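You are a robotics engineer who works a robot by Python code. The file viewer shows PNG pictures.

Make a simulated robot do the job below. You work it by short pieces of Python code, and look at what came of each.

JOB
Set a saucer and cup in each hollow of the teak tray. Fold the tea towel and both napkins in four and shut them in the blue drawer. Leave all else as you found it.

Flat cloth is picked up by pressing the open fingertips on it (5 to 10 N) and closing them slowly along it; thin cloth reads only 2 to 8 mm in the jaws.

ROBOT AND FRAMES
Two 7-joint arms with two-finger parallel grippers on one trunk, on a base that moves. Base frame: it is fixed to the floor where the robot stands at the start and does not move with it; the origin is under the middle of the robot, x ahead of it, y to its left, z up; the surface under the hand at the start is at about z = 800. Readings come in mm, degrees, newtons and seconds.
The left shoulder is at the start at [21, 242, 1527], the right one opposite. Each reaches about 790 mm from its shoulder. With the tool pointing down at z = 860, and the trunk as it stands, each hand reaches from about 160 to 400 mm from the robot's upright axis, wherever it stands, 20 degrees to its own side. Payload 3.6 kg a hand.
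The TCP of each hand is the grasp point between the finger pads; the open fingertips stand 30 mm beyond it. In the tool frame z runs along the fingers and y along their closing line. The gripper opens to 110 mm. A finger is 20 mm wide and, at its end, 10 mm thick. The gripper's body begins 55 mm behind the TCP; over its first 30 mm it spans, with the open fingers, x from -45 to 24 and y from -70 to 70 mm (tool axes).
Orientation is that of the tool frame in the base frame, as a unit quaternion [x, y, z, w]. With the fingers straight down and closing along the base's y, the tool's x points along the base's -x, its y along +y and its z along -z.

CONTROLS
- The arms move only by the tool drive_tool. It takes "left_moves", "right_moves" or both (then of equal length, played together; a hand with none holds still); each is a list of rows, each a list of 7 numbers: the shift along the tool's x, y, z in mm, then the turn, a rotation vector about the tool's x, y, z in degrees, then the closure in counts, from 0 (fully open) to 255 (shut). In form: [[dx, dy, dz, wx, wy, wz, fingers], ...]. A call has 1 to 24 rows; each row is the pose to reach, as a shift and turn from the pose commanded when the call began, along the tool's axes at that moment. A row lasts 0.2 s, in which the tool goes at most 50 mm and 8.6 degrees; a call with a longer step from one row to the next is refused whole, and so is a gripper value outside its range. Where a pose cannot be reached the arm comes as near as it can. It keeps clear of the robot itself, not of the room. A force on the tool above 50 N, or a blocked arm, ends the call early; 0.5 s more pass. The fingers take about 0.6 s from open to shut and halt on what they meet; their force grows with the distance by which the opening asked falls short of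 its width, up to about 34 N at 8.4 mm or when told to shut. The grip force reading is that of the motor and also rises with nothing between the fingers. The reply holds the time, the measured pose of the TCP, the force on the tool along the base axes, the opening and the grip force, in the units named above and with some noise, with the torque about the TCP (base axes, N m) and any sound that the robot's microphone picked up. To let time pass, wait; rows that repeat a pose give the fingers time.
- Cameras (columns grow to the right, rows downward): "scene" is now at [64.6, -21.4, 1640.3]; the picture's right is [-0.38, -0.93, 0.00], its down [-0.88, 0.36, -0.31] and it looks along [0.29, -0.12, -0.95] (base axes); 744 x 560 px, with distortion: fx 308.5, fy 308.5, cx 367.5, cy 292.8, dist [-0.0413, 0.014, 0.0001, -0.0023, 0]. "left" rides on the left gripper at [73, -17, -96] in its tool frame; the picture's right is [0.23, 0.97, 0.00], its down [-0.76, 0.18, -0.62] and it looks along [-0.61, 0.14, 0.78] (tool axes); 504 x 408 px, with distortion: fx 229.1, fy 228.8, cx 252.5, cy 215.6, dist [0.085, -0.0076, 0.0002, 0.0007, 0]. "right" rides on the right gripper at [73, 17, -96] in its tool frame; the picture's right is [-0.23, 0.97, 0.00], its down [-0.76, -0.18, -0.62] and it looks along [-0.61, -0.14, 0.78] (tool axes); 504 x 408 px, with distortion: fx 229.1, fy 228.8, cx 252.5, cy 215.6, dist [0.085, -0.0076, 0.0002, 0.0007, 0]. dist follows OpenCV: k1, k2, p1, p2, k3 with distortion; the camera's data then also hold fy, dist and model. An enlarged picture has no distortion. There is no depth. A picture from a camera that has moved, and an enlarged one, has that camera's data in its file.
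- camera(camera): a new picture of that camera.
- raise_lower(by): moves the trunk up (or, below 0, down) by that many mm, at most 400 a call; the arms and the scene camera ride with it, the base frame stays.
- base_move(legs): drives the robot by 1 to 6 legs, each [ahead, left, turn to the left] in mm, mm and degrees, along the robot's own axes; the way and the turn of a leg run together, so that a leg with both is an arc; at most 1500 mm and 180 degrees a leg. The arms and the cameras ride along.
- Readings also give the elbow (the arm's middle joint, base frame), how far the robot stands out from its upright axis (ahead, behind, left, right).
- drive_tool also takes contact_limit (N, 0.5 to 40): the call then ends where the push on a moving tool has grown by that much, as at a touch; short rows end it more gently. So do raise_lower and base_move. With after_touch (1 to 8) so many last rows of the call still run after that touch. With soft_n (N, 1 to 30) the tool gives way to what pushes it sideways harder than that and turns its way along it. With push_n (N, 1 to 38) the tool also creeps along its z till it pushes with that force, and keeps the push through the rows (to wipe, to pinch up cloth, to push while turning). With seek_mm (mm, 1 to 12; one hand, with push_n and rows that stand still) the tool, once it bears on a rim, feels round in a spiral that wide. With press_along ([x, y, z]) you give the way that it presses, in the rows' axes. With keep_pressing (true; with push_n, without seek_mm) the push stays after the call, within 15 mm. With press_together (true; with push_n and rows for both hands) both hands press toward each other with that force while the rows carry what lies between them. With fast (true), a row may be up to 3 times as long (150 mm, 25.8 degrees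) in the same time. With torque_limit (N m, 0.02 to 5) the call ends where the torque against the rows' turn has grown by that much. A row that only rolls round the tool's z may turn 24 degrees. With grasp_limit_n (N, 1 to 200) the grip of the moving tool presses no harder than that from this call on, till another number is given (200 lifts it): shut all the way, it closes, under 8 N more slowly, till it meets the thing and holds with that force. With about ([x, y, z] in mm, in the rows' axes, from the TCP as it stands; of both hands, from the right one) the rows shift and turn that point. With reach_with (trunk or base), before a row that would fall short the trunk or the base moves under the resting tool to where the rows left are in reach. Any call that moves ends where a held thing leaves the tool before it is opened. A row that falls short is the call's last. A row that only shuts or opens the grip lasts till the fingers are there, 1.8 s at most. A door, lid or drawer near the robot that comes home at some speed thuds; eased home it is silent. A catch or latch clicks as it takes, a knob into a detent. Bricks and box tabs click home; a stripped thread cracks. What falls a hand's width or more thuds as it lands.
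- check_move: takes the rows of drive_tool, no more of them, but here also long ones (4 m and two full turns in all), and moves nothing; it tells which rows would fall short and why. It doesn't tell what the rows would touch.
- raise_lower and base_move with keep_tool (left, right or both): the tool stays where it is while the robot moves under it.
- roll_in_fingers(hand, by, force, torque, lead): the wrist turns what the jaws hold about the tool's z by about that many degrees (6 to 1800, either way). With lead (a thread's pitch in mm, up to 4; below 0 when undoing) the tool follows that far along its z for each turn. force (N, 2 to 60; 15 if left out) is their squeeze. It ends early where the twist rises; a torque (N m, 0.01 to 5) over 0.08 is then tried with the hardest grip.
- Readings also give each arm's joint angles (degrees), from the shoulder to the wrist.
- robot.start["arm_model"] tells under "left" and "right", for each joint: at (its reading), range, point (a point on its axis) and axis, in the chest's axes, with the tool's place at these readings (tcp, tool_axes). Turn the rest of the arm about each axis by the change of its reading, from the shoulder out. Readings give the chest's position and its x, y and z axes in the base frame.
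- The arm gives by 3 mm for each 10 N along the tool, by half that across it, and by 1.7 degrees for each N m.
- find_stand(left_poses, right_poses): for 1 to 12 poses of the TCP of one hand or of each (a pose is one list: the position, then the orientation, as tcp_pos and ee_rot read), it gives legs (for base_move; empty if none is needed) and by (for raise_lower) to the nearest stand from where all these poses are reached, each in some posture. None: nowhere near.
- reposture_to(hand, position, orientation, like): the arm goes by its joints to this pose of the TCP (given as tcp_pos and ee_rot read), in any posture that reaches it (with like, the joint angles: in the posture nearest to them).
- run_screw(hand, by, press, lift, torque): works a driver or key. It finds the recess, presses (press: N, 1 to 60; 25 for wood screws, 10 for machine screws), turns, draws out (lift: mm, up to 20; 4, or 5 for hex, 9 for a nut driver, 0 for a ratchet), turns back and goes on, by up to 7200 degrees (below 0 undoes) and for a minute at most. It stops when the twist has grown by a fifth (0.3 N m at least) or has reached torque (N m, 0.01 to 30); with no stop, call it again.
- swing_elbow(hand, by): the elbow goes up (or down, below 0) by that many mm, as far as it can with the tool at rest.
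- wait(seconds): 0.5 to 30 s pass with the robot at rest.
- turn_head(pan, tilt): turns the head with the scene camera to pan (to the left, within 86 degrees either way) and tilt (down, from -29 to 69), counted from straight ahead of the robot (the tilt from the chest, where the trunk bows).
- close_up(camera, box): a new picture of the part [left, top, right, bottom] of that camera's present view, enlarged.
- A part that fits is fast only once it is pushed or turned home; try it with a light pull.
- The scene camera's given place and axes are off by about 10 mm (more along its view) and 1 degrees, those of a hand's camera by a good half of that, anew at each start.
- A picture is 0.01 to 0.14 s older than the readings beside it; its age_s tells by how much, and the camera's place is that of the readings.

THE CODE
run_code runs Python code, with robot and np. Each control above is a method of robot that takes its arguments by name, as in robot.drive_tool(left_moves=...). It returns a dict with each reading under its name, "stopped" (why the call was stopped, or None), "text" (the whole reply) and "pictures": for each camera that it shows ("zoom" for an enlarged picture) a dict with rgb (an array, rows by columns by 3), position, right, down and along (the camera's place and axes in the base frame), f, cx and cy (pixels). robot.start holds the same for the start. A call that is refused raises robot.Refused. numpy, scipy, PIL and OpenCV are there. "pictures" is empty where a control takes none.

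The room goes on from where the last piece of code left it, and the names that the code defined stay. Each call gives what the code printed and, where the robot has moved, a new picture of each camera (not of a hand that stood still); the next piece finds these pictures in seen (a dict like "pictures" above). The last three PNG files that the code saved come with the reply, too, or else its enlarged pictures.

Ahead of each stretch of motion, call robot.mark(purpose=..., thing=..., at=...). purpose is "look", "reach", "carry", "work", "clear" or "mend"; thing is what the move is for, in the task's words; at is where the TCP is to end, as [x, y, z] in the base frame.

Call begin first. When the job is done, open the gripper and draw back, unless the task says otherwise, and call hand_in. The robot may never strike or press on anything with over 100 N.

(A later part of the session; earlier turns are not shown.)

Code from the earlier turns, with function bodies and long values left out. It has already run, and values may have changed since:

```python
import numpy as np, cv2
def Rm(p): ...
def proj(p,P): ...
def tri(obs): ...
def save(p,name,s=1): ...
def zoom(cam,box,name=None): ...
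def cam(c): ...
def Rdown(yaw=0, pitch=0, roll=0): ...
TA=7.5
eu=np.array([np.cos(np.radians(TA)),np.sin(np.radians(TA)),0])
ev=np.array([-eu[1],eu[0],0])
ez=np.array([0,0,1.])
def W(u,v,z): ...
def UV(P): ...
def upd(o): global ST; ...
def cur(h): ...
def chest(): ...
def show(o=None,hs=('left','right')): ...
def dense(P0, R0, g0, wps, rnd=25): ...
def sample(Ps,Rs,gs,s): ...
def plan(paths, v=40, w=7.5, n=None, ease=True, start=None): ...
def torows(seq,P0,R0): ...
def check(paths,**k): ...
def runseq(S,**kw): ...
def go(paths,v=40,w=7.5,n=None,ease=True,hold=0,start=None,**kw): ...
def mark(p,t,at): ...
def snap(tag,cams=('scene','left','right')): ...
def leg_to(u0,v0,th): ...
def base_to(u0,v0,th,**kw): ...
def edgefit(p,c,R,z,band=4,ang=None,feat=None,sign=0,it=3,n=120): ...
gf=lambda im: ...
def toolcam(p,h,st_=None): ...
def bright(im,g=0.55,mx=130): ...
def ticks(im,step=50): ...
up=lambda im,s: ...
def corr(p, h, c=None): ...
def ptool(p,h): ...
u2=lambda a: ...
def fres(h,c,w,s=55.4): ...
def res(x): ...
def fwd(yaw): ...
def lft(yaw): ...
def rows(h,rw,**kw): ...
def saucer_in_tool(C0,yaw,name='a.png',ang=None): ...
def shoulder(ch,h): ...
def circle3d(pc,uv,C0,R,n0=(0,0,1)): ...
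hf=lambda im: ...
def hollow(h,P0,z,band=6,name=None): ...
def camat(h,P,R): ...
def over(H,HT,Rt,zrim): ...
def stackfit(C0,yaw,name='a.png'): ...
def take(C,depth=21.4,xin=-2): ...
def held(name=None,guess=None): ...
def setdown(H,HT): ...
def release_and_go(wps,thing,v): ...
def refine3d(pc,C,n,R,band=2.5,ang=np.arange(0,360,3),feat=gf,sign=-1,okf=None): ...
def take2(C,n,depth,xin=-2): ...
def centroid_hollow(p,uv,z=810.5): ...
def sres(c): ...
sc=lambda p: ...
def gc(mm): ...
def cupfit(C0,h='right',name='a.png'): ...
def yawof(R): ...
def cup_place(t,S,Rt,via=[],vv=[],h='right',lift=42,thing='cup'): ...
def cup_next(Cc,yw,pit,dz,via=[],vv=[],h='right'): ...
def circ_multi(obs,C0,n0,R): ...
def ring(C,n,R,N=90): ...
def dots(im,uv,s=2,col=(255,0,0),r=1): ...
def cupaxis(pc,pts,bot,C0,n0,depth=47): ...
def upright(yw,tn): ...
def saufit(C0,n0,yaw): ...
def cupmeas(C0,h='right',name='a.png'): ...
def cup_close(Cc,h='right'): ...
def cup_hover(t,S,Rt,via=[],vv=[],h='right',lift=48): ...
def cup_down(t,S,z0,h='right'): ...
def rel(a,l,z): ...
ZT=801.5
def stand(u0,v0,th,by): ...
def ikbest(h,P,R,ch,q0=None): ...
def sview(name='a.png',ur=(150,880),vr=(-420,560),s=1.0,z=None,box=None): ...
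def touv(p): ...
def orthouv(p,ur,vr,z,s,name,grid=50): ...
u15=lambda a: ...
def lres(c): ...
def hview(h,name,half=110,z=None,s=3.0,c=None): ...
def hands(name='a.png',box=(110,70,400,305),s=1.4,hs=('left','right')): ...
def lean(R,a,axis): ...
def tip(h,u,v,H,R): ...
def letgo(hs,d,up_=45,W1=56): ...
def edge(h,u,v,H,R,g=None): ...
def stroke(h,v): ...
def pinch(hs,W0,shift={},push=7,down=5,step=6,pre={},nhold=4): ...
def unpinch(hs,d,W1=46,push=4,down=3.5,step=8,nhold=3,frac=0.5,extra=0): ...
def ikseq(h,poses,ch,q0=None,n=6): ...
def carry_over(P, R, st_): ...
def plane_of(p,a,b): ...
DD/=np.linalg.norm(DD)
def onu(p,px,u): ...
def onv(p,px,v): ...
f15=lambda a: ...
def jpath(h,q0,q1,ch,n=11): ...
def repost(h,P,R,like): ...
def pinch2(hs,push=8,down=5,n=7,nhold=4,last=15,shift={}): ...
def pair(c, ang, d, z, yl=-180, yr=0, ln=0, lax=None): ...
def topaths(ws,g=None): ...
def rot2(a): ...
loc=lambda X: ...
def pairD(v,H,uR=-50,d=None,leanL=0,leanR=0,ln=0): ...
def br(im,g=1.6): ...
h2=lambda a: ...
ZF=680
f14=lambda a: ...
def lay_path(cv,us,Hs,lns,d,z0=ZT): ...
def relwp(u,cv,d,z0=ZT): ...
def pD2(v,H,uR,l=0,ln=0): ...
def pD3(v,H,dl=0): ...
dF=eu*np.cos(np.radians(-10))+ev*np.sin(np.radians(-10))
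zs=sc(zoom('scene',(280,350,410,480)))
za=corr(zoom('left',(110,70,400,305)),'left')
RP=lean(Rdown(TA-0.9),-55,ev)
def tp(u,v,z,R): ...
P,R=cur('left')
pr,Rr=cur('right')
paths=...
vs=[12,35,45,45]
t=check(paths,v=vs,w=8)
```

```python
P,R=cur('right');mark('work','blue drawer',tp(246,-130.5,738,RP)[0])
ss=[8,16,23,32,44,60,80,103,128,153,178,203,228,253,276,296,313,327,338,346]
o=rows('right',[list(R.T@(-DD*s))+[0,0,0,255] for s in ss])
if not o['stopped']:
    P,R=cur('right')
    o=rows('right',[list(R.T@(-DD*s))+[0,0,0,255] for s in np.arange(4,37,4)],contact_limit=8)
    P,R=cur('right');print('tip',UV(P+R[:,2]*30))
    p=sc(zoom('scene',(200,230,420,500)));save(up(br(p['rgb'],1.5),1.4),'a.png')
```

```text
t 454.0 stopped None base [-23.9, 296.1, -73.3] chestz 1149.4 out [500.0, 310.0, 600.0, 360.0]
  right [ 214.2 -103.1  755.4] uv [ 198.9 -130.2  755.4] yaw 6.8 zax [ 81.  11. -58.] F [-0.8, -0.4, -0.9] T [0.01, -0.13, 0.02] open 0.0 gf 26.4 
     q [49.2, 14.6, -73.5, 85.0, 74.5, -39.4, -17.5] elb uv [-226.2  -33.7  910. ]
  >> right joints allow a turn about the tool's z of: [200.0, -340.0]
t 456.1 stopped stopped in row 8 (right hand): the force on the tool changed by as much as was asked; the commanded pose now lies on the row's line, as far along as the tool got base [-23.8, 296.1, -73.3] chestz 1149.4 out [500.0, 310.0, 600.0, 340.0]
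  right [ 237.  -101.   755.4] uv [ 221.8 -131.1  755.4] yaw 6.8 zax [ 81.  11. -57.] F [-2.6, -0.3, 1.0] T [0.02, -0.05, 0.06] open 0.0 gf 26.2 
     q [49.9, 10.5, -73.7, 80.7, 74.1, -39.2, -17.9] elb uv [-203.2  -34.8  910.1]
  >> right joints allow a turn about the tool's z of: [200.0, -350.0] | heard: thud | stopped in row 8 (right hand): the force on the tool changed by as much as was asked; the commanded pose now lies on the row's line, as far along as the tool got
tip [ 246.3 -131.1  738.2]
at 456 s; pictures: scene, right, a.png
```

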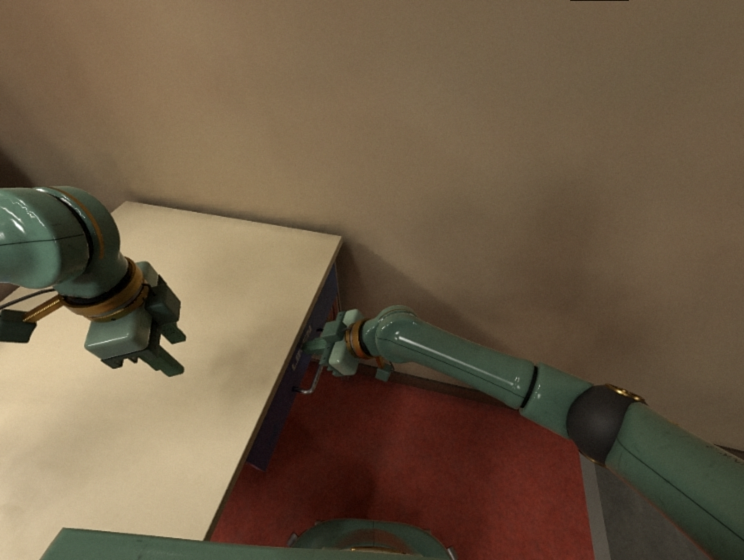

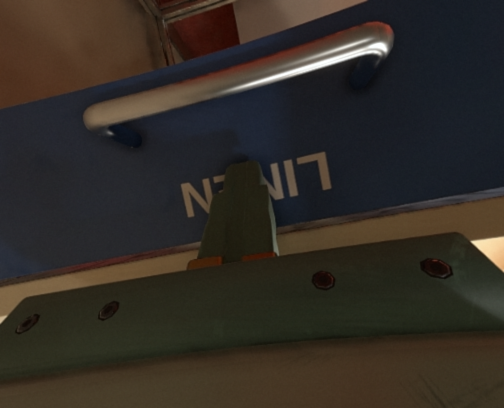

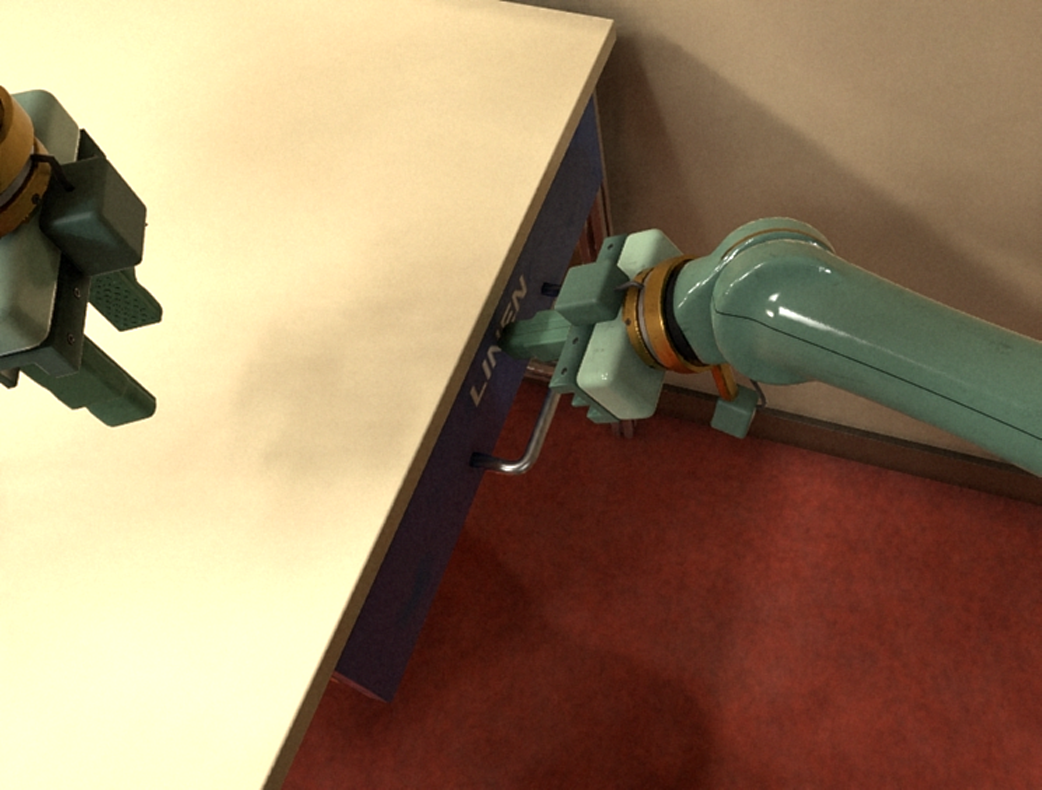

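```python
P,R=cur('right');pl,Rl=cur('left')
paths={'right':[(P+DD*50+ez*10,R,255),(W(60,-110,830),lean(Rdown(TA),-35,ev),0)],'left':[(pl+ez*3,Rl,gc(60)),(pl+ez*15-eu*10-ev*15,Rl,0)]}
mark('clear','blue drawer',paths['right'][-1][0])
t=check(paths,v=[25,40])
if 'every row' in t:
    o=go(paths,v=[25,40])
    a_=sc(zoom('scene',(270,330,350,410)));b_=corr(zoom('right',(100,30,400,260)),'right')
    save(np.hstack([up(br(a_['rgb'],1.8),1.0)[:564,:744],np.pad(up(br(b_['rgb'],1.6),1.3),((0,564-530),(0,0),(0,0)))[:564]]),'a.png')
    mark('look','teak tray',cur('left')[0])
    o=upd(robot.turn_head(pan=80,tilt=48))
    p=sc(cam('scene'));save(up(p['rgb'],1.5),'b.png')
```

```text
7 rows: every row is in reach
t 457.8 stopped None base [-23.8, 296.1, -73.3] chestz 1149.4 out [480.0, 310.0, 590.0, 470.0]
  right [  73.9 -100.5  830. ] uv [  60.1 -109.3  830. ] yaw 7.6 zax [ 57.   7. -82.] F [-0.4, 0.0, 0.0] T [0.02, -0.09, 0.01] open 110.0 gf 0.1 
     q [59.9, 36.7, -75.5, 118.1, 78.7, -69.9, 13.6] elb uv [-335.7  -59.8  978.1]
  left [350.5  30.8 949. ] uv [351.5 -15.2 949. ] yaw -142.4 zax [  -0.    0. -100.] F [0.0, 0.1, 0.1] T [-0.02, 0.0, -0.02] open 110.0 gf 0.1 
     q [117.6, 70.3, -110.5, 136.3, 121.5, -99.6, 26.2] elb uv [ 571.4  170.9 1175.3]
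  >> left joints allow a turn about the tool's z of: [200.0, -150.0] | right joints allow a turn about the tool's z of: [160.0, -190.0]
at 460 s; pictures: scene, right, left, a.png, b.png
```

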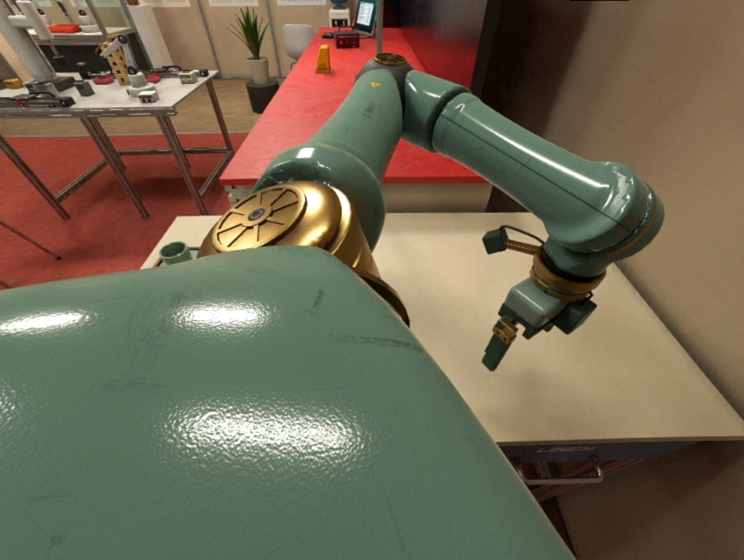

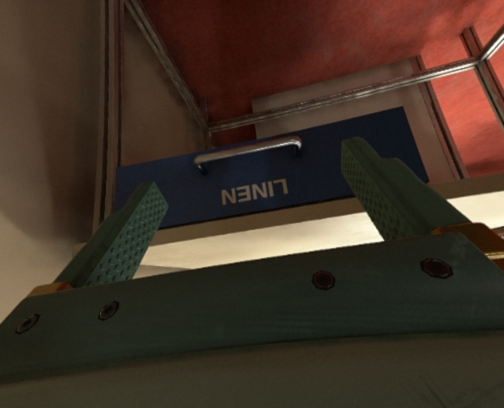

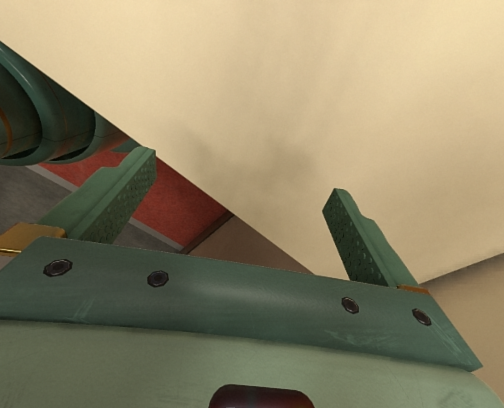

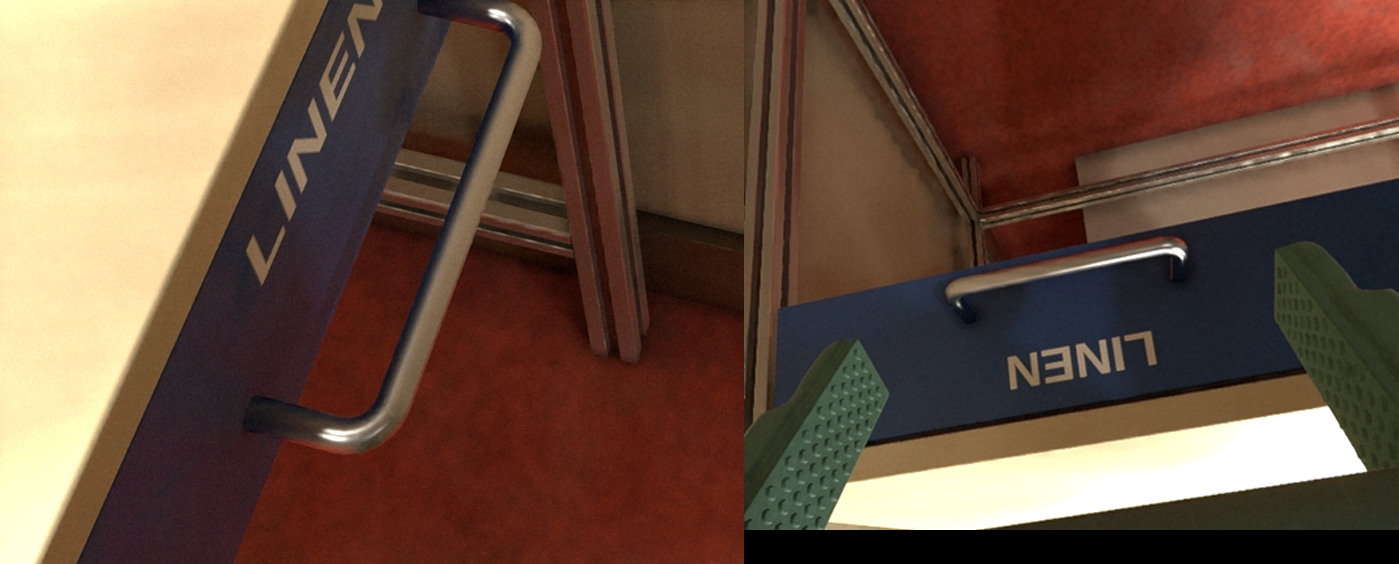

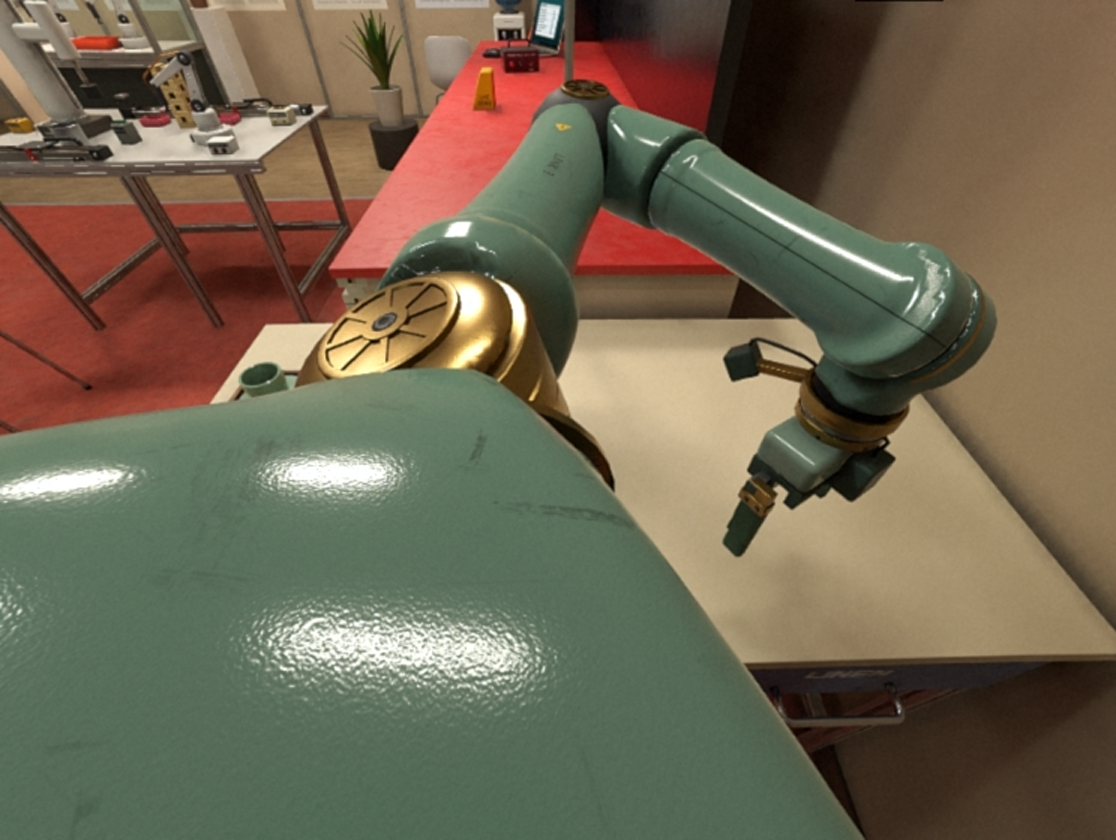

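```python
print('post',UV(tri([(a_,(252,412)),(b_,((1180-744)/1.3,277/1.3))])[0]))
mark('clear','blue drawer',W(120,90,830))
o=base_to(-220,330,-28)
o=upd(robot.turn_head(pan=25,tilt=38))
p0=sc(cam('scene'));c=proj(p0,[W(u,v,ZT+z) for u in (410,730) for v in (400,720) for z in (0,80)])
p=sc(zoom('scene',(c[:,0].min(),c[:,1].min(),c[:,0].max(),c[:,1].max())));save(up(p['rgb'],1.4),'a.png')
```

```text
post [252.7 -59.6 699.9]
t 462.5 stopped None base [-259.2, 295.2, -19.8] chestz 1149.3 out [480.0, 300.0, 590.0, 470.0]
  left [175.8 437.4 947.9] uv [231.4 410.7 947.9] yaw -88.9 zax [  -0.   -0. -100.] F [-0.2, 0.3, 0.2] T [-0.02, -0.04, -0.01] open 110.0 gf 0.1 
     q [117.5, 70.3, -110.5, 136.4, 121.3, -99.5, 26.2] elb uv [ 211.7  697.4 1174.9]
  right [117.  136.8 829.8] uv [133.9 120.4 829.8] yaw 61.2 zax [ 28.  50. -82.] F [0.0, -0.6, -0.2] T [0.12, -0.03, 0.04] open 110.0 gf 0.0 
     q [60.0, 36.7, -75.5, 118.1, 79.0, -70.0, 13.5] elb uv [-140.9 -168.   978. ]
base uv [-218.5  326.5    0. ] th -27.3
at 464 s; pictures: scene, right, left, a.png
```

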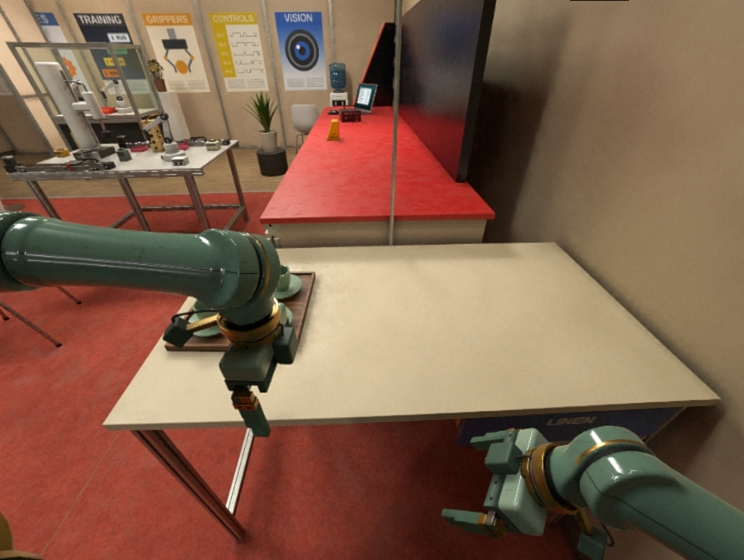

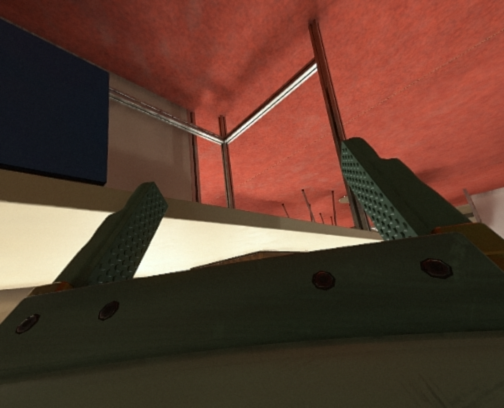

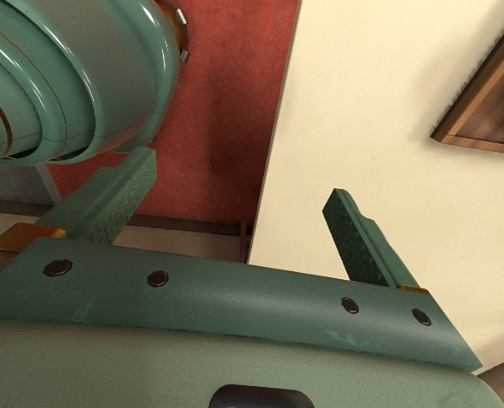

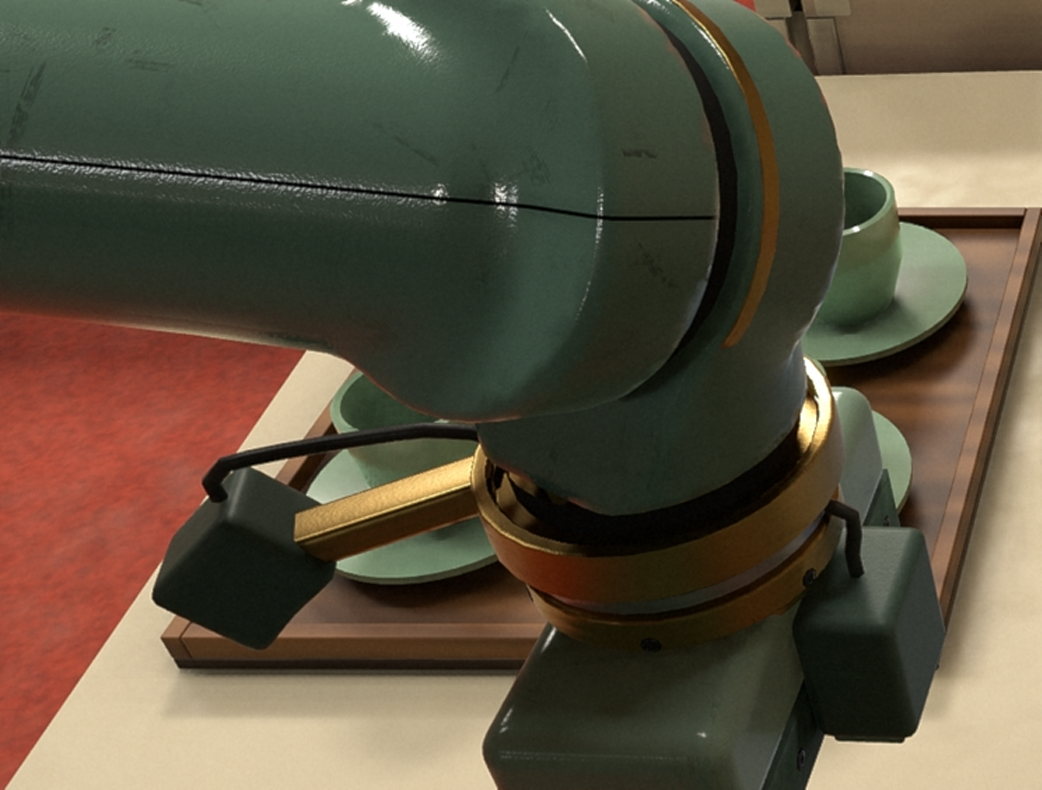

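```python
pl,Rl=cur('left')
paths={'left':[(W(150,380,930),Rl),(W(130,350,830),Rl)]}
mark('clear','teak tray',paths['left'][-1][0])
t=check(paths,v=40)
if 'every row' in t:
    o=go(paths,v=40)
    p=sc(zoom('scene',(c[:,0].min(),c[:,1].min(),c[:,0].max(),c[:,1].max())));save(up(p['rgb'],1.4),'a.png')
```

```text
6 rows: left hand would fall short: row 2, 3, 4 (row 2: joint 4 at its end (1 is at the shoulder); short by 8.0 mm and 0.0 degrees; another posture of the arm reaches the last pose; with reach_with the robot looks for a place from which the rows are in reach)
at 464 s; pictures: scene
```

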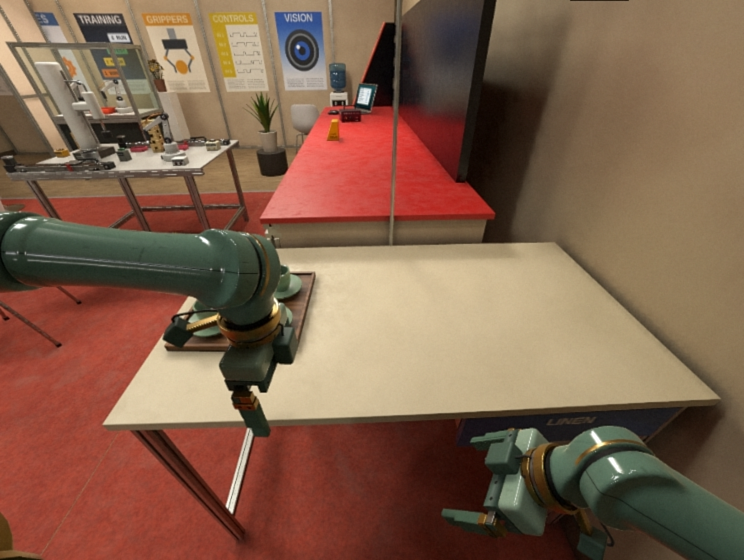

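```python
paths={'left':[(W(175,330,890),Rl),(W(140,305,790),Rl)]}
mark('clear','teak tray',paths['left'][-1][0])
t=check(paths,v=40)
if 'every row' in t:
    o=go(paths,v=40)
    p=sc(zoom('scene',(c[:,0].min(),c[:,1].min(),c[:,0].max(),c[:,1].max())));save(up(p['rgb'],1.4),'a.png')
```

```text
7 rows: every row is in reach
t 466.3 stopped None base [-259.0, 295.3, -19.8] chestz 1149.3 out [480.0, 300.0, 480.0, 470.0]
  left [ 98.8 321.  790.1] uv [139.9 305.4 790.1] yaw -88.9 zax [  -0.   -0. -100.] F [-0.1, 0.2, 0.4] T [-0.02, -0.03, -0.01] open 110.0 gf 0.0 
     q [90.0, 38.0, -116.2, 129.6, 86.1, -84.6, 53.6] elb uv [ 274.8  538.8 1086. ]
  >> left joints allow a turn about the tool's z of: [220.0, -120.0]
at 466 s; pictures: scene, left, a.png
```

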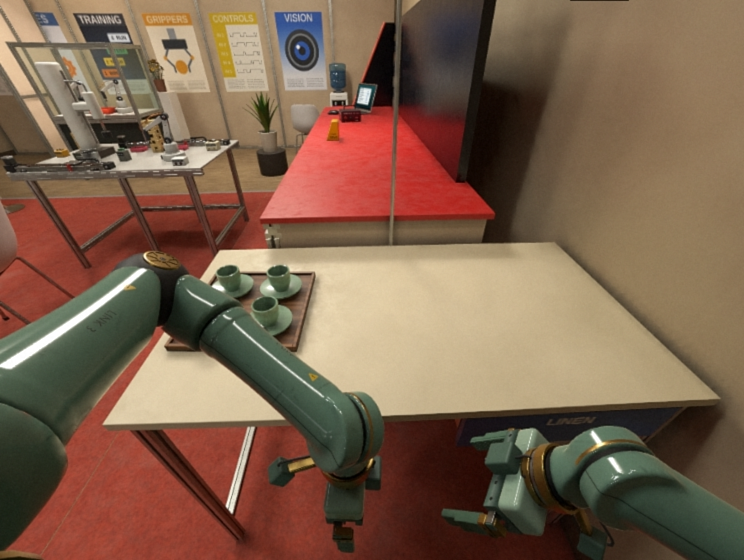

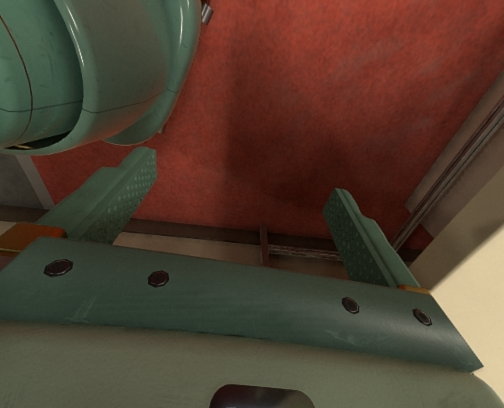

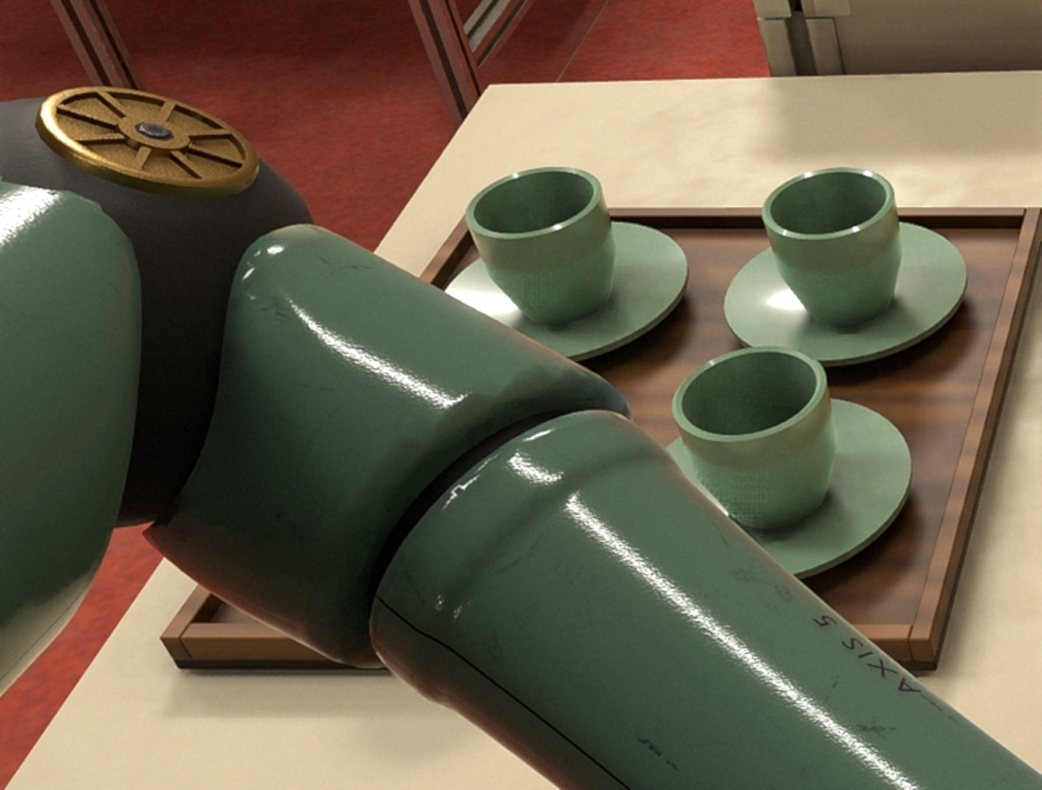

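Request:
hand_in()

```text
Handed in.
```

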